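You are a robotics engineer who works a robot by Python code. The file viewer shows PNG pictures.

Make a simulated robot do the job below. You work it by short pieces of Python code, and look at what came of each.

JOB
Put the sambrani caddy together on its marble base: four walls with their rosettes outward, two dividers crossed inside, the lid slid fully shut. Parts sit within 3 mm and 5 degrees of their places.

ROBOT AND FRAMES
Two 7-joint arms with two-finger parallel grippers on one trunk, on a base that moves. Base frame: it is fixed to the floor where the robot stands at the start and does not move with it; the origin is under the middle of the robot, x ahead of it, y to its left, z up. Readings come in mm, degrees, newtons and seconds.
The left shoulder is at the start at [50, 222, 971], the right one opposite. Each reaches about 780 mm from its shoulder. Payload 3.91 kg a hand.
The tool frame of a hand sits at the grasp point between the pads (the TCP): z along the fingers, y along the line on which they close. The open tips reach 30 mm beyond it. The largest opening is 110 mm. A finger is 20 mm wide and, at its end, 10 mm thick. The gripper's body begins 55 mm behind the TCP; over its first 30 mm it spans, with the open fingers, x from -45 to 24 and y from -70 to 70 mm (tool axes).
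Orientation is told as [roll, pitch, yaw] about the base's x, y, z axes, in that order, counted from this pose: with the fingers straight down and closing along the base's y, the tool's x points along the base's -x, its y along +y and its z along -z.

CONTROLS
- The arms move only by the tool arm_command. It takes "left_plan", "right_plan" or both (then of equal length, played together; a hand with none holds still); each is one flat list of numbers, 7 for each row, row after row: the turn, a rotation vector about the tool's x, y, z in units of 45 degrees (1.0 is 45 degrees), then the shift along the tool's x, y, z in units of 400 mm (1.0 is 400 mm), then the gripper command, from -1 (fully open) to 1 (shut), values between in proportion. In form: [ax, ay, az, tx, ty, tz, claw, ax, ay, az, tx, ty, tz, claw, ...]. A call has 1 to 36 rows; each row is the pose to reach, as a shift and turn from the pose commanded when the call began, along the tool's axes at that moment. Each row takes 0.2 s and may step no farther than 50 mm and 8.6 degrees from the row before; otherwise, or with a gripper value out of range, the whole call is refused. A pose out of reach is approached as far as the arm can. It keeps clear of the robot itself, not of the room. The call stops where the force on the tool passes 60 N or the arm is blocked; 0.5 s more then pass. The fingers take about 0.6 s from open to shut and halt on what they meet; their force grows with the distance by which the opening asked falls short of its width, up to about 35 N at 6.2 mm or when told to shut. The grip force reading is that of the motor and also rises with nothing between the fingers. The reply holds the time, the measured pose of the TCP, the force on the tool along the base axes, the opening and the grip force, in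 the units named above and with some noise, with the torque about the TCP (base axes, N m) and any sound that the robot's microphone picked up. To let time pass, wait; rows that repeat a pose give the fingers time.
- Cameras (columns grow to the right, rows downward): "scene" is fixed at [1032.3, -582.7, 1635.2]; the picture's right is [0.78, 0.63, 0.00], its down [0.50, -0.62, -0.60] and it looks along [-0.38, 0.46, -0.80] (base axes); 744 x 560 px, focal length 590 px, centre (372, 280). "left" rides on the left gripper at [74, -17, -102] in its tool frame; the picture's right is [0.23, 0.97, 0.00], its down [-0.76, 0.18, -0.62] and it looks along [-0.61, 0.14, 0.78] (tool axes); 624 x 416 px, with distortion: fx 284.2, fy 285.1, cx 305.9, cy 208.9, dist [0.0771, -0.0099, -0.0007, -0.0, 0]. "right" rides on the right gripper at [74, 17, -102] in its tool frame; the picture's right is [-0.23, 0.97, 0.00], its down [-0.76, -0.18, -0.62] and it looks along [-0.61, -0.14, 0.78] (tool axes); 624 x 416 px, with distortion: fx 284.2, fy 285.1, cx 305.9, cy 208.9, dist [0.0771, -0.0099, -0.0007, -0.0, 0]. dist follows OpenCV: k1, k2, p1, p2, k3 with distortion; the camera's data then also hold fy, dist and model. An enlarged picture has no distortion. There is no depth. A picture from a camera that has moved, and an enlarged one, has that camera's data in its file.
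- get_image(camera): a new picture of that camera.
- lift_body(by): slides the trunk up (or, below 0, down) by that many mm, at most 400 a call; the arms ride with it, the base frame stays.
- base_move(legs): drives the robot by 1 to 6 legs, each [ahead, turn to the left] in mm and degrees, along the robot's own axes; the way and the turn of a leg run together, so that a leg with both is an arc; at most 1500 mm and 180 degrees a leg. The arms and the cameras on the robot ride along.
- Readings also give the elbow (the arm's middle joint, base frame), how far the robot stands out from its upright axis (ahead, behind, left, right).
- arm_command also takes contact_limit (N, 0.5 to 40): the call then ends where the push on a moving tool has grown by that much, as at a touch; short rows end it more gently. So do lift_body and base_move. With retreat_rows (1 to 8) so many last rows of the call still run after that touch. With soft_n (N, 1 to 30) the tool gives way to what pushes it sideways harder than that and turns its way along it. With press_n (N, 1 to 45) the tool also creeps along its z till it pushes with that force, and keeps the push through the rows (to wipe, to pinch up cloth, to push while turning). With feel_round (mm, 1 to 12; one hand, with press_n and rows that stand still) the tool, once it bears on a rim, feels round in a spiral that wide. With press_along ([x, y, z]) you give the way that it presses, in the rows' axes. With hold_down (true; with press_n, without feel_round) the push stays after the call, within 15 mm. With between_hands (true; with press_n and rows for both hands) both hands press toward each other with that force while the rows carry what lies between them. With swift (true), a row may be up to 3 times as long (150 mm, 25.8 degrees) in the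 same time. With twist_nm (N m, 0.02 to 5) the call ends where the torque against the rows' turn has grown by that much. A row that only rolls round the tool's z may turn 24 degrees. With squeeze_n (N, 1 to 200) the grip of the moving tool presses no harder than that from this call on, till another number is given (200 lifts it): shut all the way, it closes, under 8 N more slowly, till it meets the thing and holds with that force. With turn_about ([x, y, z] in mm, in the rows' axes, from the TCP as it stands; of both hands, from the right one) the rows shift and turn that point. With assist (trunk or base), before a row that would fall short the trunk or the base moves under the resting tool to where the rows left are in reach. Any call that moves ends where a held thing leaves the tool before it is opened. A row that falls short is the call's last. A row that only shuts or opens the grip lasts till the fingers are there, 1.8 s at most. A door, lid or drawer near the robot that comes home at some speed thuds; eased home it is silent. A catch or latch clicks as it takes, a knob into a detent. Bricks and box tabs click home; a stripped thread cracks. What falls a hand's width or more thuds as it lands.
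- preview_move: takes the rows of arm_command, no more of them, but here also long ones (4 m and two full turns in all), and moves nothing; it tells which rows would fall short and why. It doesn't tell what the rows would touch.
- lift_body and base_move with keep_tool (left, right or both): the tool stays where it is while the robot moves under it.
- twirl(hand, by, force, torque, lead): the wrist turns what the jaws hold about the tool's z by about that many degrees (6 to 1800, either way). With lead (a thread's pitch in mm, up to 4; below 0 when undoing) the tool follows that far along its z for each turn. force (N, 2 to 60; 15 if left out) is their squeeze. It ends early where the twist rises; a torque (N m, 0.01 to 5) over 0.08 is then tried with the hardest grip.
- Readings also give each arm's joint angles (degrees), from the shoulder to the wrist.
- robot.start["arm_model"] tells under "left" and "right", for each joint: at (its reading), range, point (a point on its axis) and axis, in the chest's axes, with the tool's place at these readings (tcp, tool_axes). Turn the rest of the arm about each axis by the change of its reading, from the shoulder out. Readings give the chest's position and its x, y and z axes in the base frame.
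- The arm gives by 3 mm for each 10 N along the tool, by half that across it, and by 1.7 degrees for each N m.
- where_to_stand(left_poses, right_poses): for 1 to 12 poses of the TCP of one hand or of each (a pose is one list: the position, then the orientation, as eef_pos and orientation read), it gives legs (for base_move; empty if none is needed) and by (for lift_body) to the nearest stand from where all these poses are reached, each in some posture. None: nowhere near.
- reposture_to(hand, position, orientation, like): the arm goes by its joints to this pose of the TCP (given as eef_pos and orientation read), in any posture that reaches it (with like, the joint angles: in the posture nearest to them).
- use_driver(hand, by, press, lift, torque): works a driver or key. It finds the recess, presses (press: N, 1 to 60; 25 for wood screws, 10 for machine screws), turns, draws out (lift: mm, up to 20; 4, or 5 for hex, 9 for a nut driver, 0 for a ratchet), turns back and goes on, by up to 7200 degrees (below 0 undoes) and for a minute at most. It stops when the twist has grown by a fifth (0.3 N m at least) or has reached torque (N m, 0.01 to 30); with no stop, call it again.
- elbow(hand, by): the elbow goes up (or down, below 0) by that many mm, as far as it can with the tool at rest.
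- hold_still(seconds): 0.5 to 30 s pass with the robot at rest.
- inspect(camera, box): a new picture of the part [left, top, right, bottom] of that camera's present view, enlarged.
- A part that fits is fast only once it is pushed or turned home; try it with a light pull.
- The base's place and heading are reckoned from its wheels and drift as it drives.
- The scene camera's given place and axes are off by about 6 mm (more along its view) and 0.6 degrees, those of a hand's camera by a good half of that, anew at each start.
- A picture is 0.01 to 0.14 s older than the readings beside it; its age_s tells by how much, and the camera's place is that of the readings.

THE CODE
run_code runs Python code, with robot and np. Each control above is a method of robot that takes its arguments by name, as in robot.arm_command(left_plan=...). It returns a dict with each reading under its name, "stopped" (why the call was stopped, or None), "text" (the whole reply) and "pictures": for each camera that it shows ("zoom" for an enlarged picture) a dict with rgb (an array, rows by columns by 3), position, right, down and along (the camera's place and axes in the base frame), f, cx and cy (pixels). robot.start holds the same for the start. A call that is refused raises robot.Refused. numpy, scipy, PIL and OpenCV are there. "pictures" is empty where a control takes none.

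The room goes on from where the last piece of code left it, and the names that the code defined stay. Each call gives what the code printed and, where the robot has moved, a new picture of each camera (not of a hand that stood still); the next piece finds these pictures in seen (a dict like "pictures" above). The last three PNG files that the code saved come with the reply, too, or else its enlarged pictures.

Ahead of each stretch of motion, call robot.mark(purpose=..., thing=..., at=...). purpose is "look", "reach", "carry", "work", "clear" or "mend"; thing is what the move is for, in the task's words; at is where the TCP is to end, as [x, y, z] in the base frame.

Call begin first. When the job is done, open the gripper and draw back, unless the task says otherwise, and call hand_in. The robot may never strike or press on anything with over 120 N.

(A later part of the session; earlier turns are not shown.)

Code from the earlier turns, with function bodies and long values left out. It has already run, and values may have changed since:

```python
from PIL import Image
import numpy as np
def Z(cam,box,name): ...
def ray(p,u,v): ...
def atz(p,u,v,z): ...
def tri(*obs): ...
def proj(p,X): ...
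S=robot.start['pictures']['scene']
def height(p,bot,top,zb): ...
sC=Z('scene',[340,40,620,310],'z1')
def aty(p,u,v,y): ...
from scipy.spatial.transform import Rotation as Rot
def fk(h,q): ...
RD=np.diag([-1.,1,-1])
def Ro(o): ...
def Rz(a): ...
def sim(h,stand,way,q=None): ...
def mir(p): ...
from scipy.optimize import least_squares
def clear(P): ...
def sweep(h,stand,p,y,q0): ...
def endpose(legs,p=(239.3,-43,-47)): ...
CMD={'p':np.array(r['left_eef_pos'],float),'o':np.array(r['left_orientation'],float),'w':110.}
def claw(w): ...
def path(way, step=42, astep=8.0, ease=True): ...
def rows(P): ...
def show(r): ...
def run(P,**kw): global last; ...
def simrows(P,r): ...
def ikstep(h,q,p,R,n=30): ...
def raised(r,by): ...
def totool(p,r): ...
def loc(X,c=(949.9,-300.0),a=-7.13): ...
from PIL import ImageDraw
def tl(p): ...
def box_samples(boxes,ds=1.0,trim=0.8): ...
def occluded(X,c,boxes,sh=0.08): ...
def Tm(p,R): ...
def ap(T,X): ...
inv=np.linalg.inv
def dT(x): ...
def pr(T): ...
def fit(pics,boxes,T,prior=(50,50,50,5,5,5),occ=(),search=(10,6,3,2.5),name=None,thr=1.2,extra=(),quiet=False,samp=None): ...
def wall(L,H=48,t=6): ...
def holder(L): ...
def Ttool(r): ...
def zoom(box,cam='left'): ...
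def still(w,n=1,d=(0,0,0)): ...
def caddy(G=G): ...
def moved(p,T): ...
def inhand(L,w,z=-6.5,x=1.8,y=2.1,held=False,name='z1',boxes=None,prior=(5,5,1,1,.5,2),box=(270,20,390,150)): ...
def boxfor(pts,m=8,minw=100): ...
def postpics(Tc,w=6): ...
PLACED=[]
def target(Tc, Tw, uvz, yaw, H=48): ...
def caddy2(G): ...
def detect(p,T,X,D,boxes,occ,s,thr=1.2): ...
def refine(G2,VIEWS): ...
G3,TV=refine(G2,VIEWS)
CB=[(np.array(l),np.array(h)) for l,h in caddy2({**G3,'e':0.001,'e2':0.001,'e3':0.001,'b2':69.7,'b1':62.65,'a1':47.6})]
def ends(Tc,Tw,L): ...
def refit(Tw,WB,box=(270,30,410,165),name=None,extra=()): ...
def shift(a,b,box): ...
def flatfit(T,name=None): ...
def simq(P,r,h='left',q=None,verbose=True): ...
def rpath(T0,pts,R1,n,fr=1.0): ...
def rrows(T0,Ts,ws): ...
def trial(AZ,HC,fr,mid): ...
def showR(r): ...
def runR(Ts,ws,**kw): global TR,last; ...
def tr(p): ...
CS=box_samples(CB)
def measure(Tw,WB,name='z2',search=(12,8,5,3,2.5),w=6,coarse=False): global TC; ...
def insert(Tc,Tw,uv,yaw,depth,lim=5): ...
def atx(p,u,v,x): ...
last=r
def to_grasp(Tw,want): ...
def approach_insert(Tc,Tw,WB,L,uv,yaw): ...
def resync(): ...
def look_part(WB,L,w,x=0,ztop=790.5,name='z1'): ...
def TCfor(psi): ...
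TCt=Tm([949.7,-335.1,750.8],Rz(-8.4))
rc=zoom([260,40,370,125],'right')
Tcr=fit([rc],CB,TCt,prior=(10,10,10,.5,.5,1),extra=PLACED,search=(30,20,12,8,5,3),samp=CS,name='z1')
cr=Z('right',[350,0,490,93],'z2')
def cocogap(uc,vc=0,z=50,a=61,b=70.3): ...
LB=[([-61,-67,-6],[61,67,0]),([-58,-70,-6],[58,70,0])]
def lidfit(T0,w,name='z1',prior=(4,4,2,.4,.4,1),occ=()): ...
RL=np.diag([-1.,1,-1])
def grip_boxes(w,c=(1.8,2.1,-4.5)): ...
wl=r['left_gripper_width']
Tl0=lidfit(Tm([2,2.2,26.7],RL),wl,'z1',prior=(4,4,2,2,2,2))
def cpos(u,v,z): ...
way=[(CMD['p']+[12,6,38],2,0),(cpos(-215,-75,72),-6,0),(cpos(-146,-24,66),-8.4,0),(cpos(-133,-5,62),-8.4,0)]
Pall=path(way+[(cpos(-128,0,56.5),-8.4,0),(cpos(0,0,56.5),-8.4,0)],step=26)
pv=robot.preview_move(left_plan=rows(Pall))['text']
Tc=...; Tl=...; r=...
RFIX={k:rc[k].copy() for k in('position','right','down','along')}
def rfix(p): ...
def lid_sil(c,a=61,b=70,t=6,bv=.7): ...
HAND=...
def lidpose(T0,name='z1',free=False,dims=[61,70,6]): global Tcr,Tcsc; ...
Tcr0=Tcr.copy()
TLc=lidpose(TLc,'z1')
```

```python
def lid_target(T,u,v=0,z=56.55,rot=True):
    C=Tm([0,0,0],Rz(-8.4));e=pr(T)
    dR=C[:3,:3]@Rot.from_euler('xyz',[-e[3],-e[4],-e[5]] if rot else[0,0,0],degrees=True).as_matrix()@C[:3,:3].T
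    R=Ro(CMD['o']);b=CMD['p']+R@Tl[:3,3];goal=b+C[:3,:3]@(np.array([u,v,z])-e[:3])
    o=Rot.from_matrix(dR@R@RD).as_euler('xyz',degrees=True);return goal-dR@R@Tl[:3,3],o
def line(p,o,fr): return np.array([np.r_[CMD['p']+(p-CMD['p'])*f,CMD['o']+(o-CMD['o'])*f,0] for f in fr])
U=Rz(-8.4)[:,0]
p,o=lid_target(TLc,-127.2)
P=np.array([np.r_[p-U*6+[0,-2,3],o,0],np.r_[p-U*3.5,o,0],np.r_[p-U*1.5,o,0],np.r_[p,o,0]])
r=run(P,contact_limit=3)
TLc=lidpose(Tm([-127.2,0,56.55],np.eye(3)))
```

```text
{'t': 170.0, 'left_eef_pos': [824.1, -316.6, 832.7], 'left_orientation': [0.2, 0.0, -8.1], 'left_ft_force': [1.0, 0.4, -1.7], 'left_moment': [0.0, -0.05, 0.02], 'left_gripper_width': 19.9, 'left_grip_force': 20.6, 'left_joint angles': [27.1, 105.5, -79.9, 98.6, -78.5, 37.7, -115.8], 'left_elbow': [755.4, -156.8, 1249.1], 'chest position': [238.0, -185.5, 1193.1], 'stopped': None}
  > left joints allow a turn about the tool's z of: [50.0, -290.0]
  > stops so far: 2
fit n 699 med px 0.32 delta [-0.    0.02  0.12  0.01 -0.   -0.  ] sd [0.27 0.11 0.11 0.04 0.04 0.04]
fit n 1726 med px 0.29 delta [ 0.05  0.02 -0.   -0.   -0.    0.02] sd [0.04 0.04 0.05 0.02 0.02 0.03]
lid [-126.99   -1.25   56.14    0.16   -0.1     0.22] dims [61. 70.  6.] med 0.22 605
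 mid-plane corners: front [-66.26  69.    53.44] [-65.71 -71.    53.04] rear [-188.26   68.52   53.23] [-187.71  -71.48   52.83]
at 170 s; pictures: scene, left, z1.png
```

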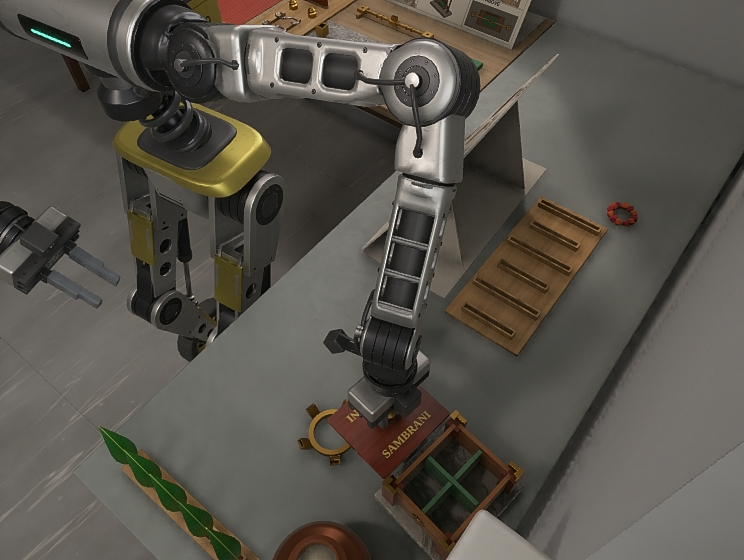

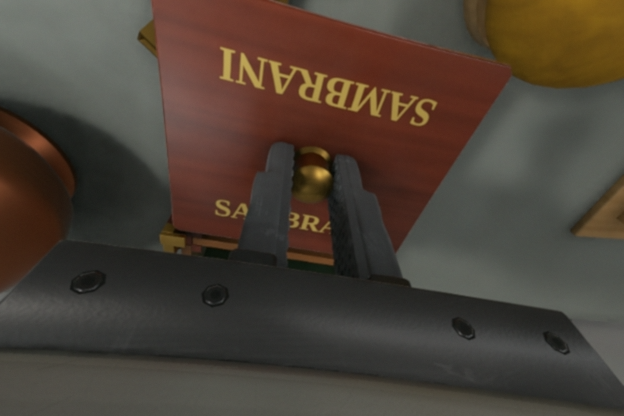

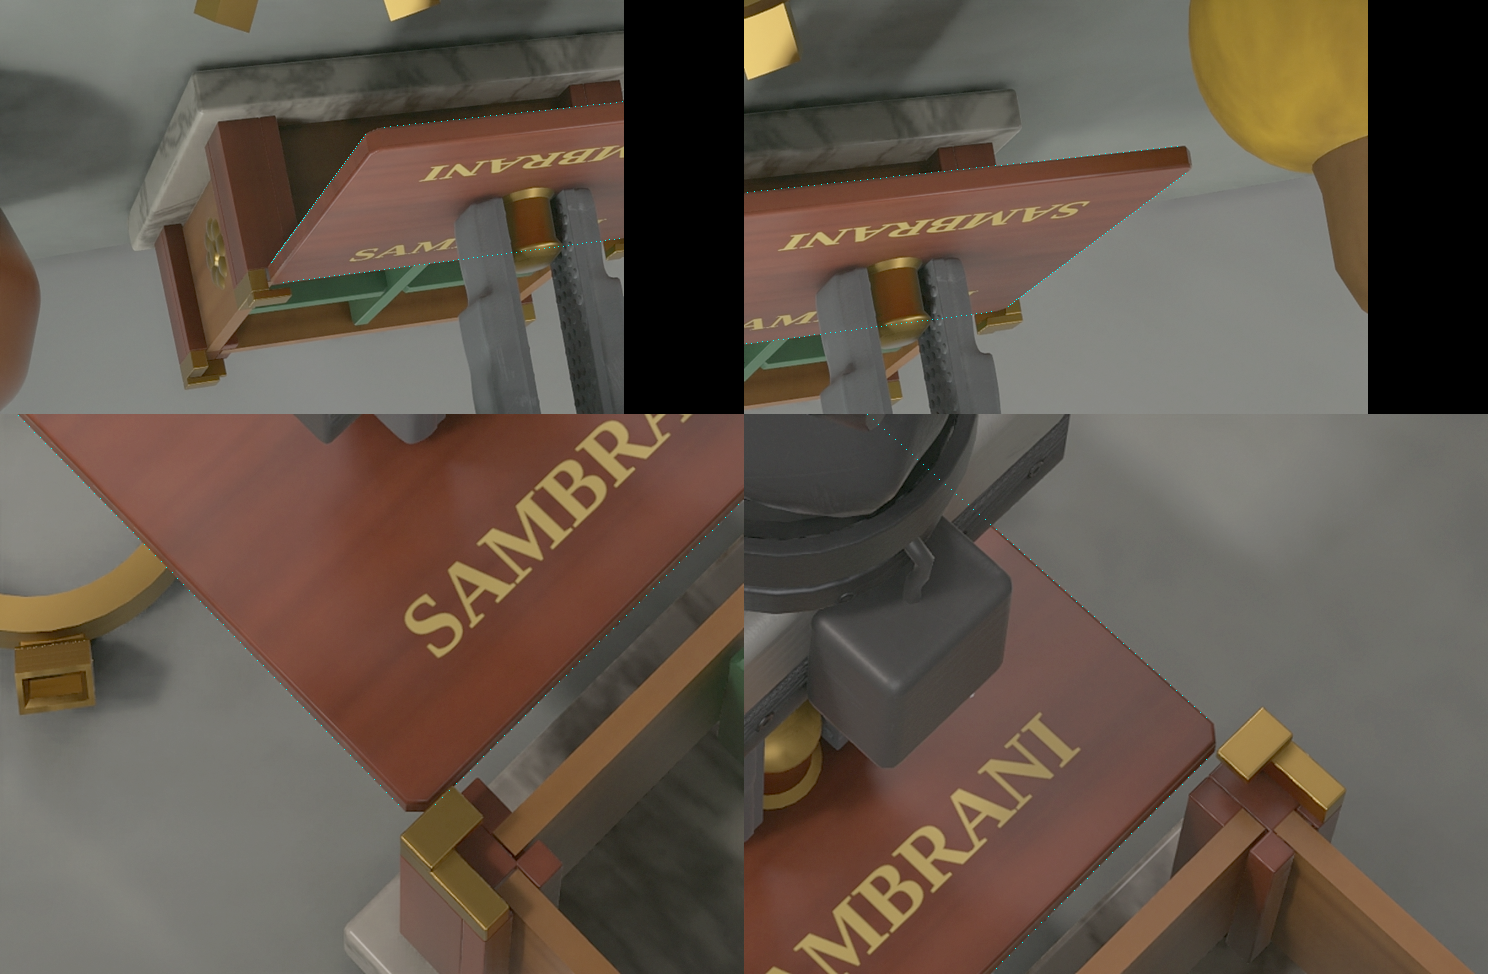

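```python
robot.mark(purpose='work',thing='lid',at=list(cpos(0,0,56.5)))
def slide(T,us,v=0,z=56.5,lim=4,rot=True,**kw):
    u0=T[0,3];p,o=lid_target(T,u0,v,z,rot);m0=np.array(last['left_eef_pos'])
    r=run(np.array([np.r_[p+U*(u-u0),o,0] for u in us]),contact_limit=lim,**kw);du=us[-1]-u0
    if r['stopped']:
        du=(np.array(r['left_eef_pos'])-m0)@U;CMD['p']=p+U*du;CMD['o']=o.copy()
    return r,Tm([u0+du,v,z],np.eye(3))
r,T0=slide(TLc,[-127,-126,-125,-124,-123,-121.5,-119,-116,-112],v=-.15)
TLc=lidpose(T0)
```

```text
{'t': 172.1, 'left_eef_pos': [838.4, -317.1, 832.8], 'left_orientation': [-0.3, 0.4, -8.6], 'left_ft_force': [-1.0, 0.0, -1.0], 'left_moment': [0.02, -0.02, 0.0], 'left_gripper_width': 19.9, 'left_grip_force': 21.1, 'left_joint angles': [28.1, 104.6, -80.4, 94.5, -74.3, 38.8, -121.7], 'left_elbow': [751.1, -152.1, 1248.1], 'chest position': [238.0, -185.6, 1193.1], 'stopped': None}
  > left joints allow a turn about the tool's z of: [50.0, -360.0]
  > stops so far: 2
fit n 895 med px 0.33 delta [-0.03  0.02  0.09  0.01 -0.    0.  ] sd [0.26 0.11 0.1  0.04 0.04 0.04]
fit n 1564 med px 0.28 delta [ 0.06  0.   -0.    0.   -0.    0.02] sd [0.04 0.05 0.05 0.02 0.02 0.03]
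lid [-113.75    0.43   56.3    -0.11   -0.04   -0.09] dims [61. 70.  6.] med 0.22 582
 mid-plane corners: front [-52.63  70.33  53.21] [-52.86 -69.67  53.48] rear [-174.63   70.53   53.11] [-174.86  -69.47   53.39]
at 172 s; pictures: scene, left, z1.png
```

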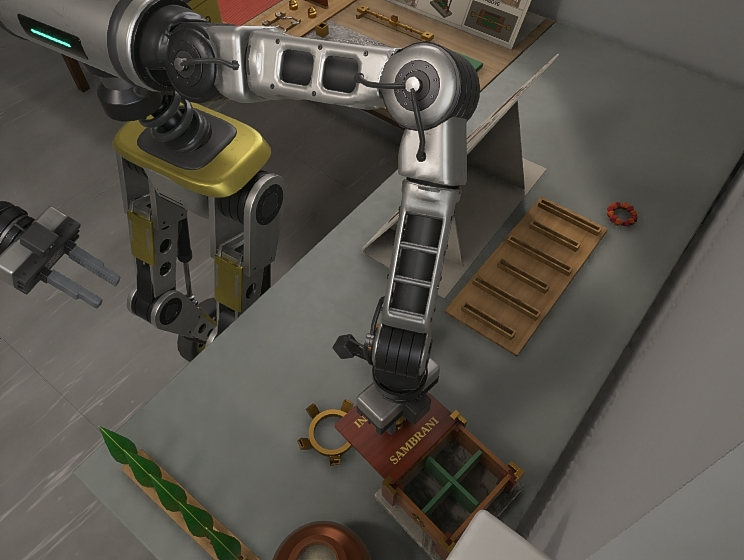

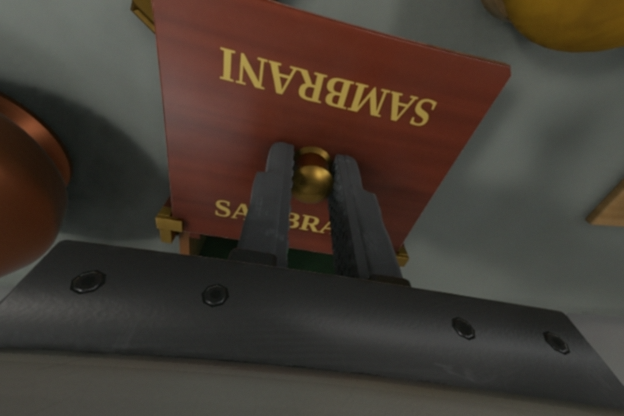

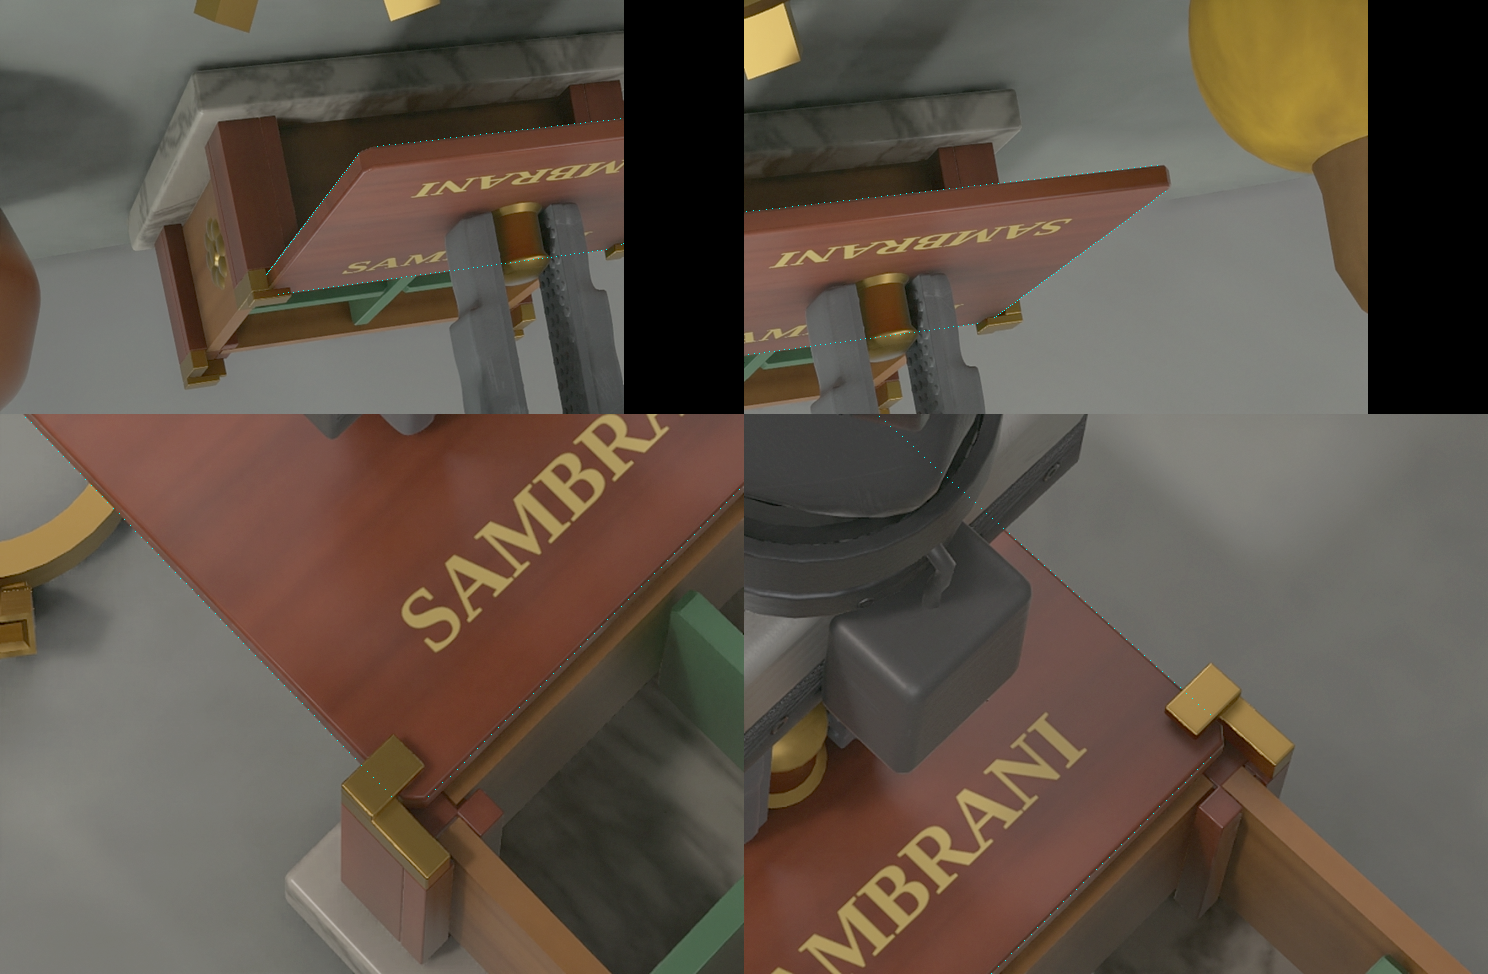

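```python
r,T0=slide(TLc,np.r_[-111,np.arange(-107,-23,4.9)],v=0,z=56.55,lim=5,rot=False)
TLc=lidpose(T0)
```

```text
{'t': 176.3, 'left_eef_pos': [929.6, -330.5, 833.1], 'left_orientation': [-0.3, 0.5, -8.7], 'left_ft_force': [-0.2, -0.6, -1.3], 'left_moment': [-0.01, 0.06, 0.03], 'left_gripper_width': 19.9, 'left_grip_force': 20.9, 'left_joint angles': [31.7, 94.5, -77.9, 66.7, -62.7, 50.8, -142.7], 'left_elbow': [764.2, -176.4, 1198.4], 'chest position': [238.1, -185.6, 1193.1], 'stopped': None}
  > left joints allow a turn about the tool's z of: [30.0, -310.0]
  > stops so far: 2
fit n 949 med px 0.27 delta [-0.03  0.11  0.14  0.01 -0.01  0.  ] sd [0.25 0.11 0.1  0.04 0.04 0.04]
fit n 1586 med px 0.30 delta [ 0.02  0.   -0.   -0.    0.    0.  ] sd [0.03 0.04 0.05 0.02 0.02 0.02]
lid [-21.22   1.69  55.92  -0.25  -0.03   0.01] dims [61. 70.  6.] med 0.24 580
 mid-plane corners: front [39.77 71.69 52.66] [ 39.79 -68.31  53.26] rear [-82.23  71.67  52.59] [-82.21 -68.33  53.19]
at 176 s; pictures: scene, left, z1.png
```

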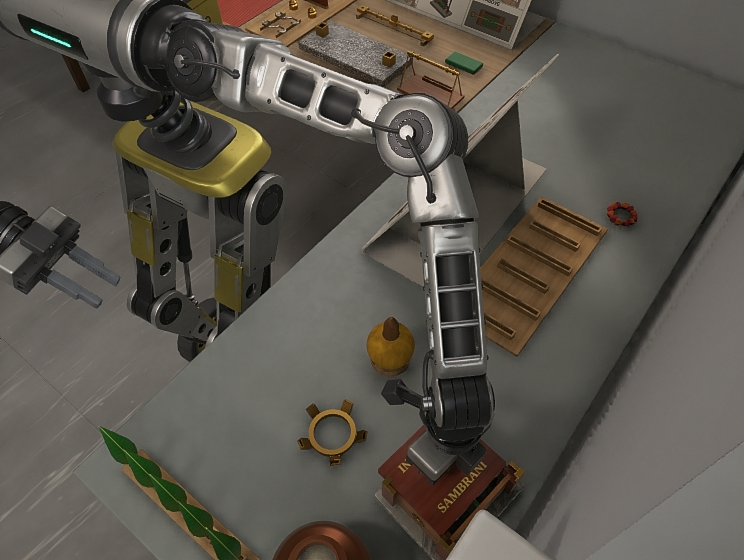

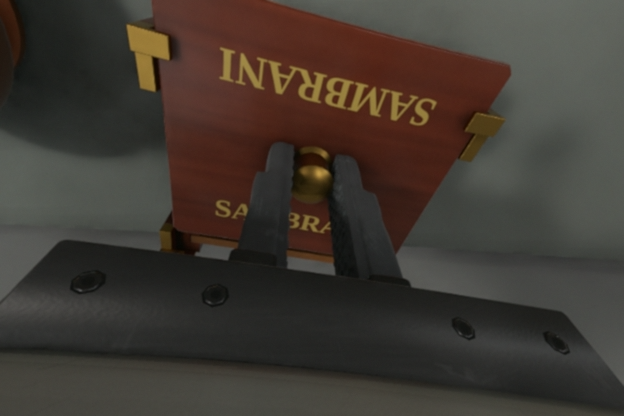

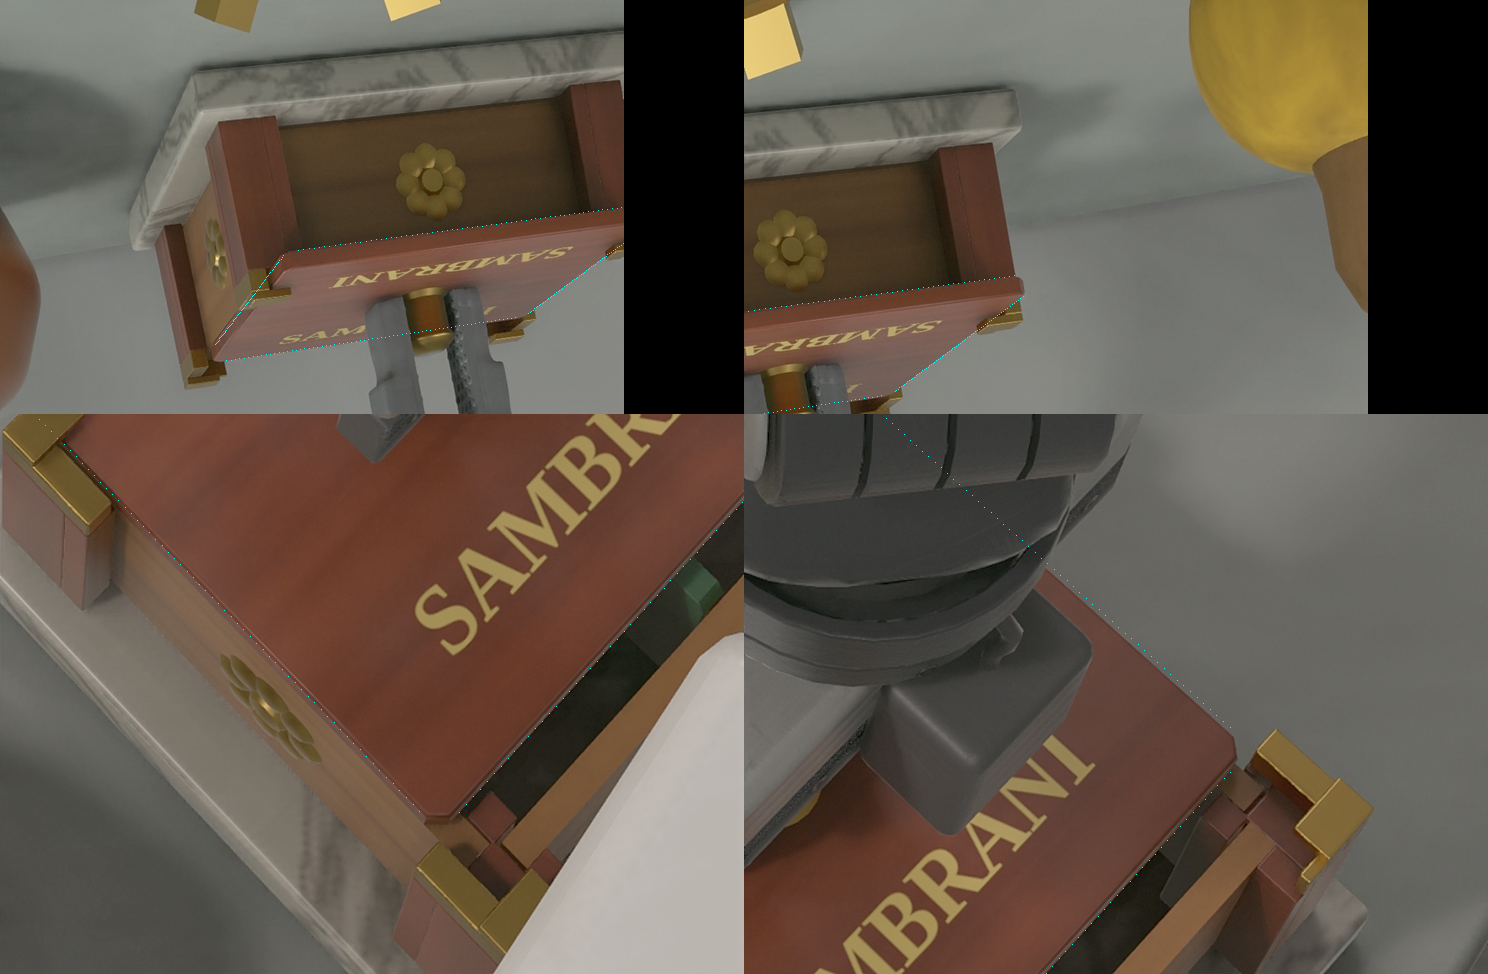

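```python
TC=TCfor(-8.4)
Tc=measure(Tl,LB,None,coarse=True,w=wl);e=pr(inv(Tc)@Tl)
T=Tm([TLc[0,3],np.clip(e[1],-.8,.8),56.25],np.eye(3))
r,T0=slide(T,[-20.5,-19,-17,-14,-11,-8,-6,-4.5,-3,-2,-1,0,.8,1.6,2.4,3.2],v=0,z=56.5,lim=4,rot=False)
Tl=lidfit(Tl,wl,None,prior=(1,1,.5,.3,.3,.5),occ=[(inv(Ttool(r))@TC,CB)])
Tc=measure(Tl,LB,'z1',coarse=True,w=wl)
Z('scene',[490,450,540,500],'z2');Z('right',[260,40,370,125],'z3');
```

```text
coarse [1.  0.8 0.8 0. ]
fit n 316 med px 0.35 delta [-0.35 -0.24  0.2  -0.06  0.11 -0.  ] sd [0.14 0.1  0.1  0.17 0.12 0.05]
caddy in base [ 948.36 -332.21  751.     -0.06    0.11   -8.4 ]
part in caddy [-20.96   0.72  55.52  -0.66   0.51  -0.32]
{'t': 180.1, 'left_eef_pos': [950.0, -334.0, 832.8], 'left_orientation': [-0.3, 0.4, -8.9], 'left_ft_force': [-0.5, 0.1, -1.3], 'left_moment': [0.0, 0.03, -0.04], 'left_gripper_width': 19.8, 'left_grip_force': 19.9, 'left_joint angles': [32.5, 91.0, -76.5, 58.3, -61.7, 54.5, -147.4], 'left_elbow': [764.9, -186.3, 1186.4], 'chest position': [238.0, -185.6, 1193.1], 'stopped': "stopped in row 16 (left hand): the force on the tool changed by as much as was asked; the commanded pose now lies on the row's line, as far along as the tool got"}
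  > left joints allow a turn about the tool's z of: [20.0, -320.0]
  > stops so far: 2
  > stopped in row 16 (left hand): the force on the tool changed by as much as was asked; the commanded pose now lies on the row's line, as far along as the tool got
fit n 291 med px 0.24 delta [ 0.03 -0.06  0.03  0.07  0.01 -0.06] sd [0.05 0.14 0.1  0.21 0.13 0.07]
lid in tool [  2.28   2.    26.59 179.64  -0.1  179.74]
coarse [ 0.93 -0.8  -0.    0.  ]
fit n 420 med px 0.33 delta [-0.52 -0.34 -0.48 -0.31  0.2  -0.15] sd [0.06 0.06 0.06 0.1  0.06 0.03]
caddy in base [ 947.   -332.36  750.52   -0.32    0.2    -8.55]
part in caddy [ 0.56  0.39 55.7  -0.34  0.3  -0.09]
at 180 s; pictures: scene, left, z1.png, z2.png, z3.png
```

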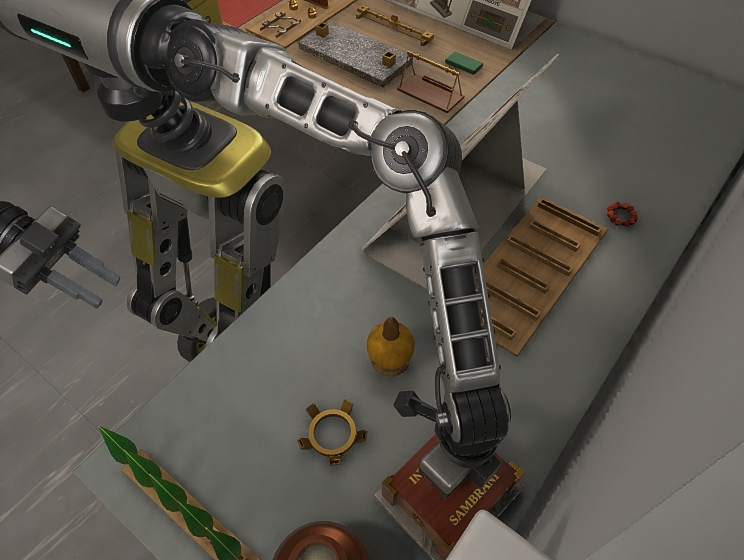

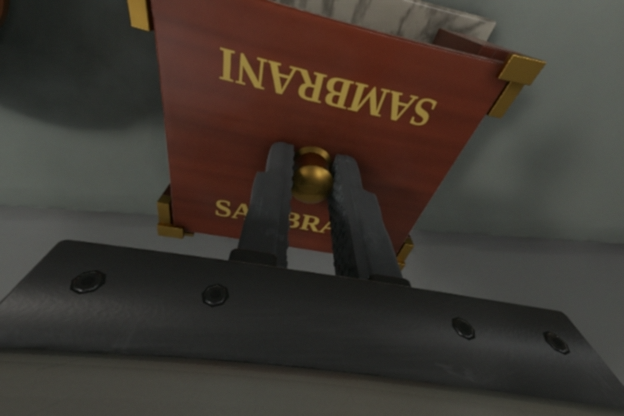

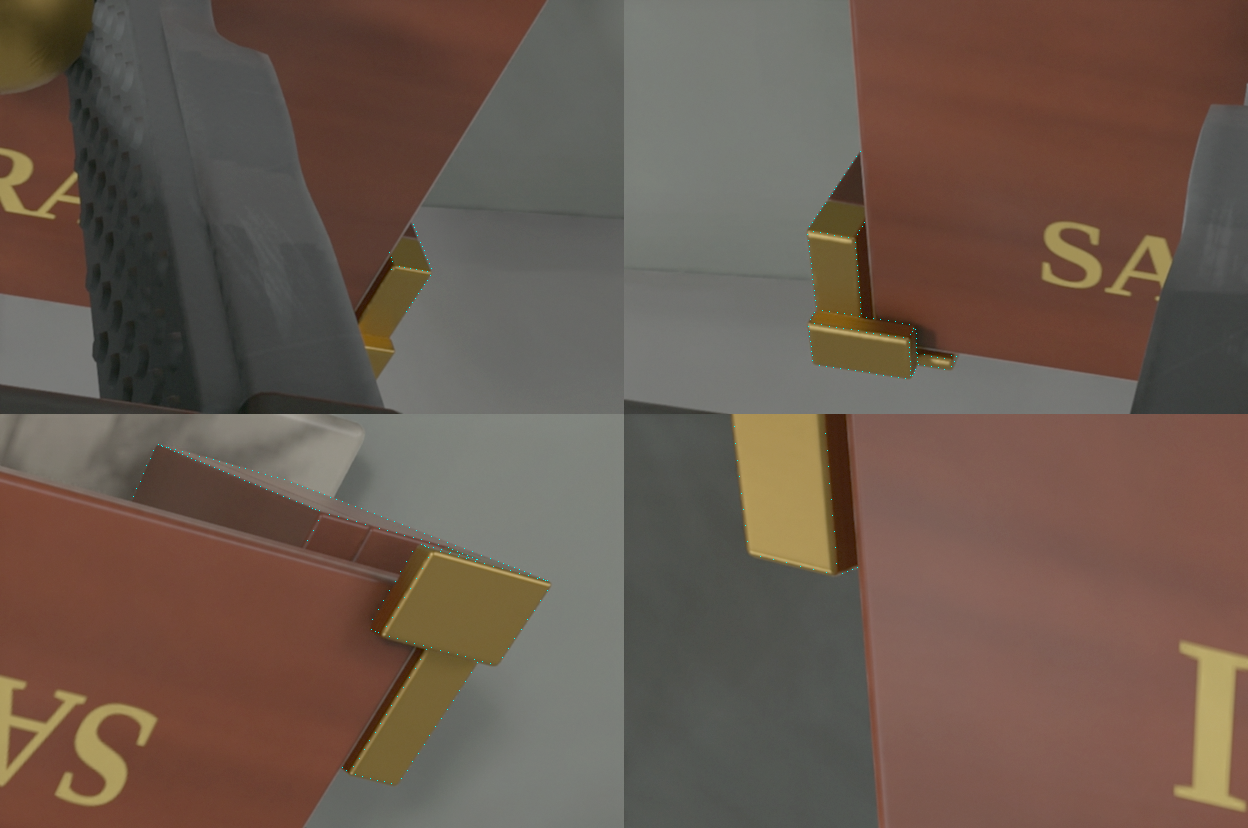

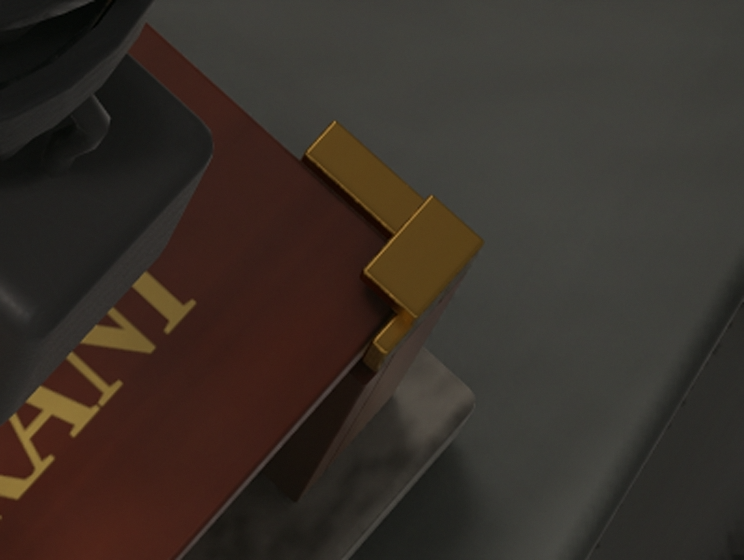

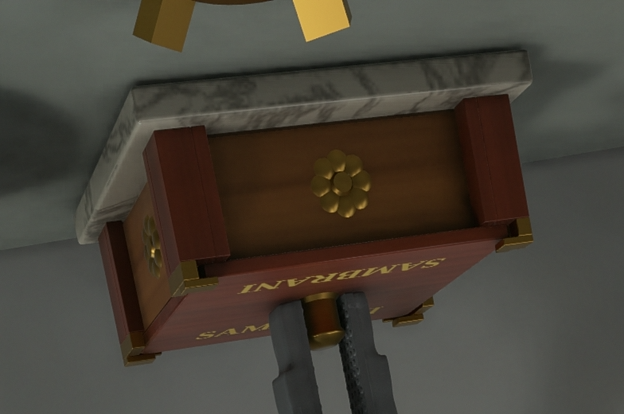

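```python
p0=CMD['p'].copy();o0=CMD['o'].copy()
robot.mark(purpose='clear',thing='lid',at=[830,-300,980])
r=run(still(42,1))
P=path([(p0+[0,0,40],o0,60),([830,-300,980],o0,110)],step=30)
print(robot.preview_move(left_plan=rows(P))['text'])
r=run(P)
fs=Z('scene',[365,400,545,560],'z1')
Tcs4=fit([fs],CB,TV[0],prior=(3,3,.05,.02,.02,1),extra=PLACED+[([-61,-70,50],[61,70,56])],search=(8,5,3),samp=CS);print('base moved',pr(inv(TV[0])@Tcs4))
Tl4=fit([fs],LB,Tcs4@Tm([0.5,0,56],np.eye(3)),prior=(3,3,.05,.05,.05,1),occ=[(Tcs4,CB)],search=(6,4,3),samp=lid_sil(ap(inv(Tcs4),fs['position'])));print('lid',pr(inv(Tcs4)@Tl4))
Z('right',[260,40,370,125],'z2')
now=robot.get_image(camera='scene')['pictures']['scene']
Image.fromarray(np.hstack([S['rgb'],now['rgb']])).save('z3.png')
sC4=zoom([340,40,620,310],'scene');print('card',shift(sC,sC4,(110,400,200,480)))
```

```text
{'t': 180.7, 'left_eef_pos': [950.4, -334.3, 834.8], 'left_orientation': [-0.5, 0.4, -8.8], 'left_ft_force': [-0.3, -0.4, 0.0], 'left_moment': [0.01, 0.01, -0.04], 'left_gripper_width': 41.7, 'left_grip_force': 0.1, 'left_joint angles': [32.5, 91.0, -76.4, 58.2, -61.7, 54.6, -147.4], 'left_elbow': [764.9, -186.3, 1186.4], 'chest position': [238.0, -185.5, 1193.1], 'stopped': None}
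  > left_mean force: [-0.22, -0.22, -0.8]
  > right_mean force: [0.42, -0.14, -0.06]
  > left joints allow a turn about the tool's z of: [20.0, -320.0]
  > stops so far: 2
every row is in reach
{'t': 183.0, 'left_eef_pos': [829.8, -300.8, 978.7], 'left_orientation': [-0.2, 0.3, -8.8], 'left_ft_force': [0.0, -0.4, 0.5], 'left_moment': [0.0, 0.0, 0.01], 'left_gripper_width': 107.6, 'left_grip_force': 0.1, 'left_joint angles': [36.5, 126.0, -72.3, 107.6, -67.0, 55.9, -126.0], 'left_elbow': [703.4, -90.3, 1325.0], 'chest position': [237.9, -185.6, 1193.0], 'stopped': None}
  > left joints allow a turn about the tool's z of: [50.0, -360.0]
  > stops so far: 2
fit n 782 med px 0.33 delta [-0.01  0.09 -0.   -0.   -0.    0.  ] sd [0.07 0.09 0.05 0.02 0.02 0.05]
base moved [-0.01  0.09 -0.   -0.   -0.    0.  ]
fit n 114 med px 0.34 delta [ 0.06  1.45  0.    0.    0.   -0.35] sd [0.21 0.18 0.05 0.05 0.05 0.26]
lid [ 0.56  1.45 56.    0.    0.   -0.35]
card ((3.4017892045362217, 5.230918265804505), 0.04573328590852333)
at 183 s; pictures: scene, left, z1.png, z2.png, z3.png
```

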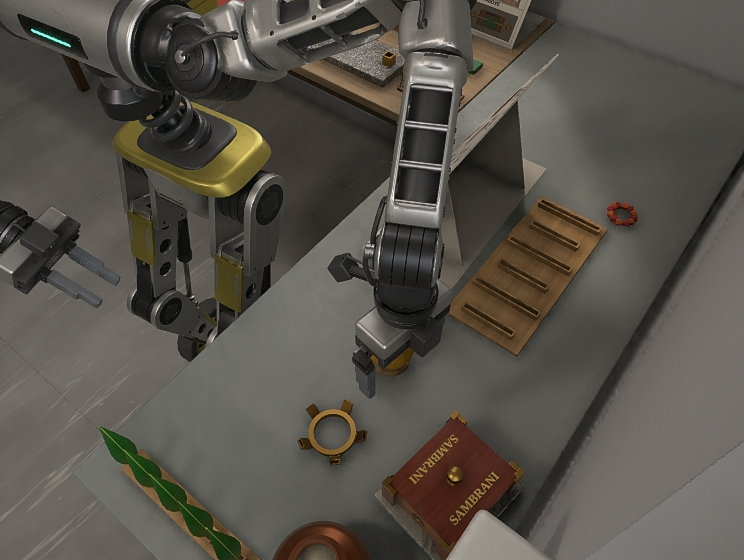

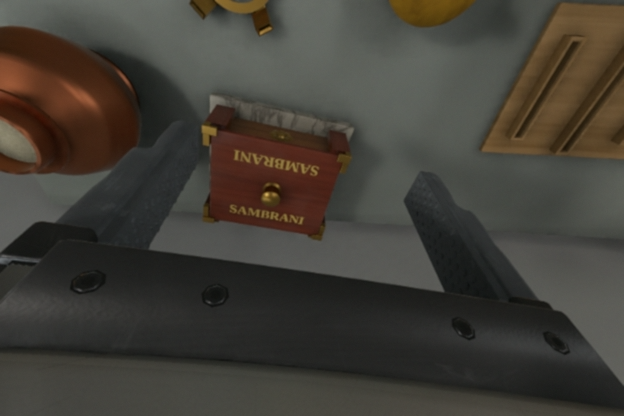

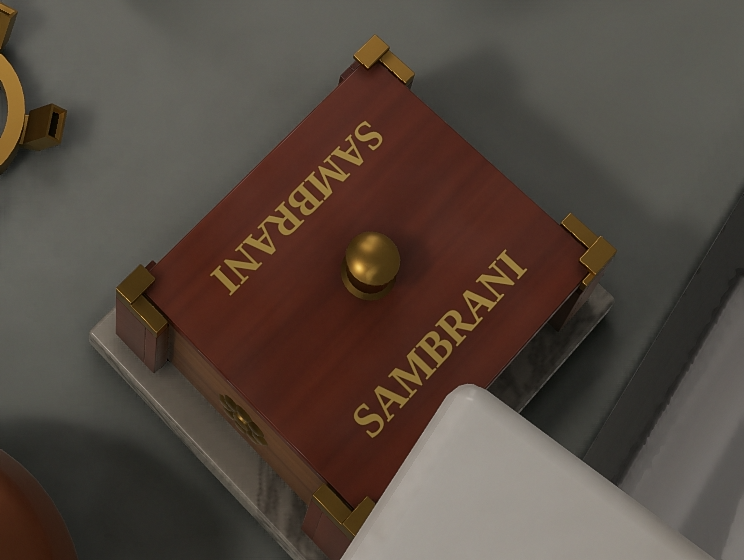

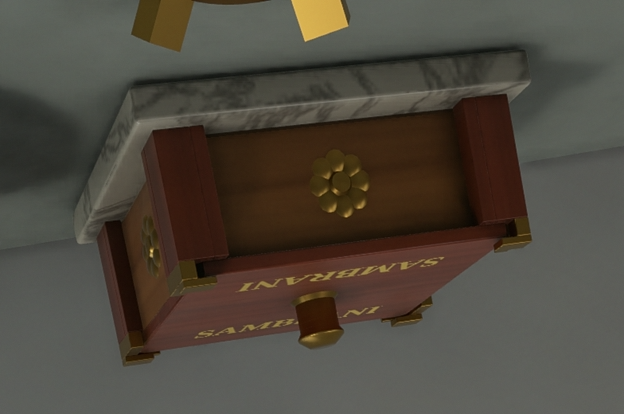

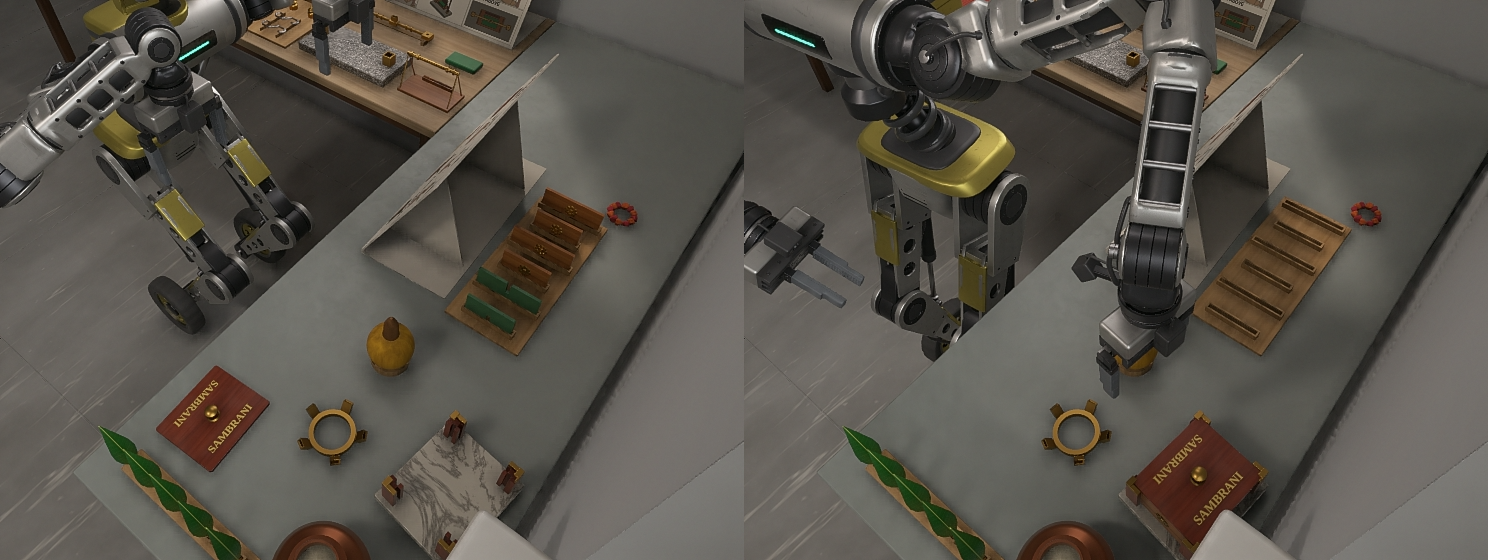

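```python
print('card',shift(sC,sC4,(440,15,560,125)))
cr2=Z('right',[350,0,490,93],'z1');print('coconut',shift(cr,cr2,(160,0,430,400)),'rack',shift(cr,cr2,(430,0,624,200)))
Z('left',[180,85,380,250],'z2');print(last['left_gripper_width'],last['right_gripper_width'])
```

```text
card ((-0.25508134426757323, 0.08913491938804441), 1.0758973442327249)
coconut ((-1.2393025883142172, -0.025610089097199307), 0.7813561871180303) rack ((-1.13072662539264, -0.015444415912512), 0.8338677616501009)
107.6 30.0
at 183 s; pictures: z1.png, z2.png
```

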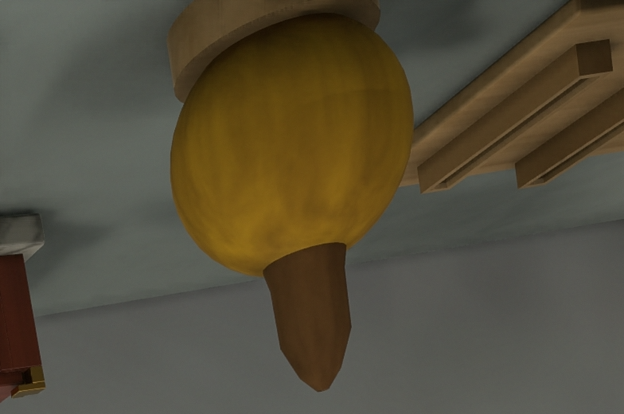

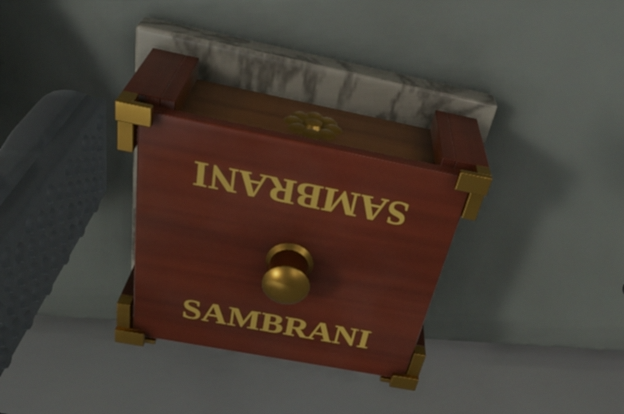

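Request:
hand_in()

```text
Handed in.
```

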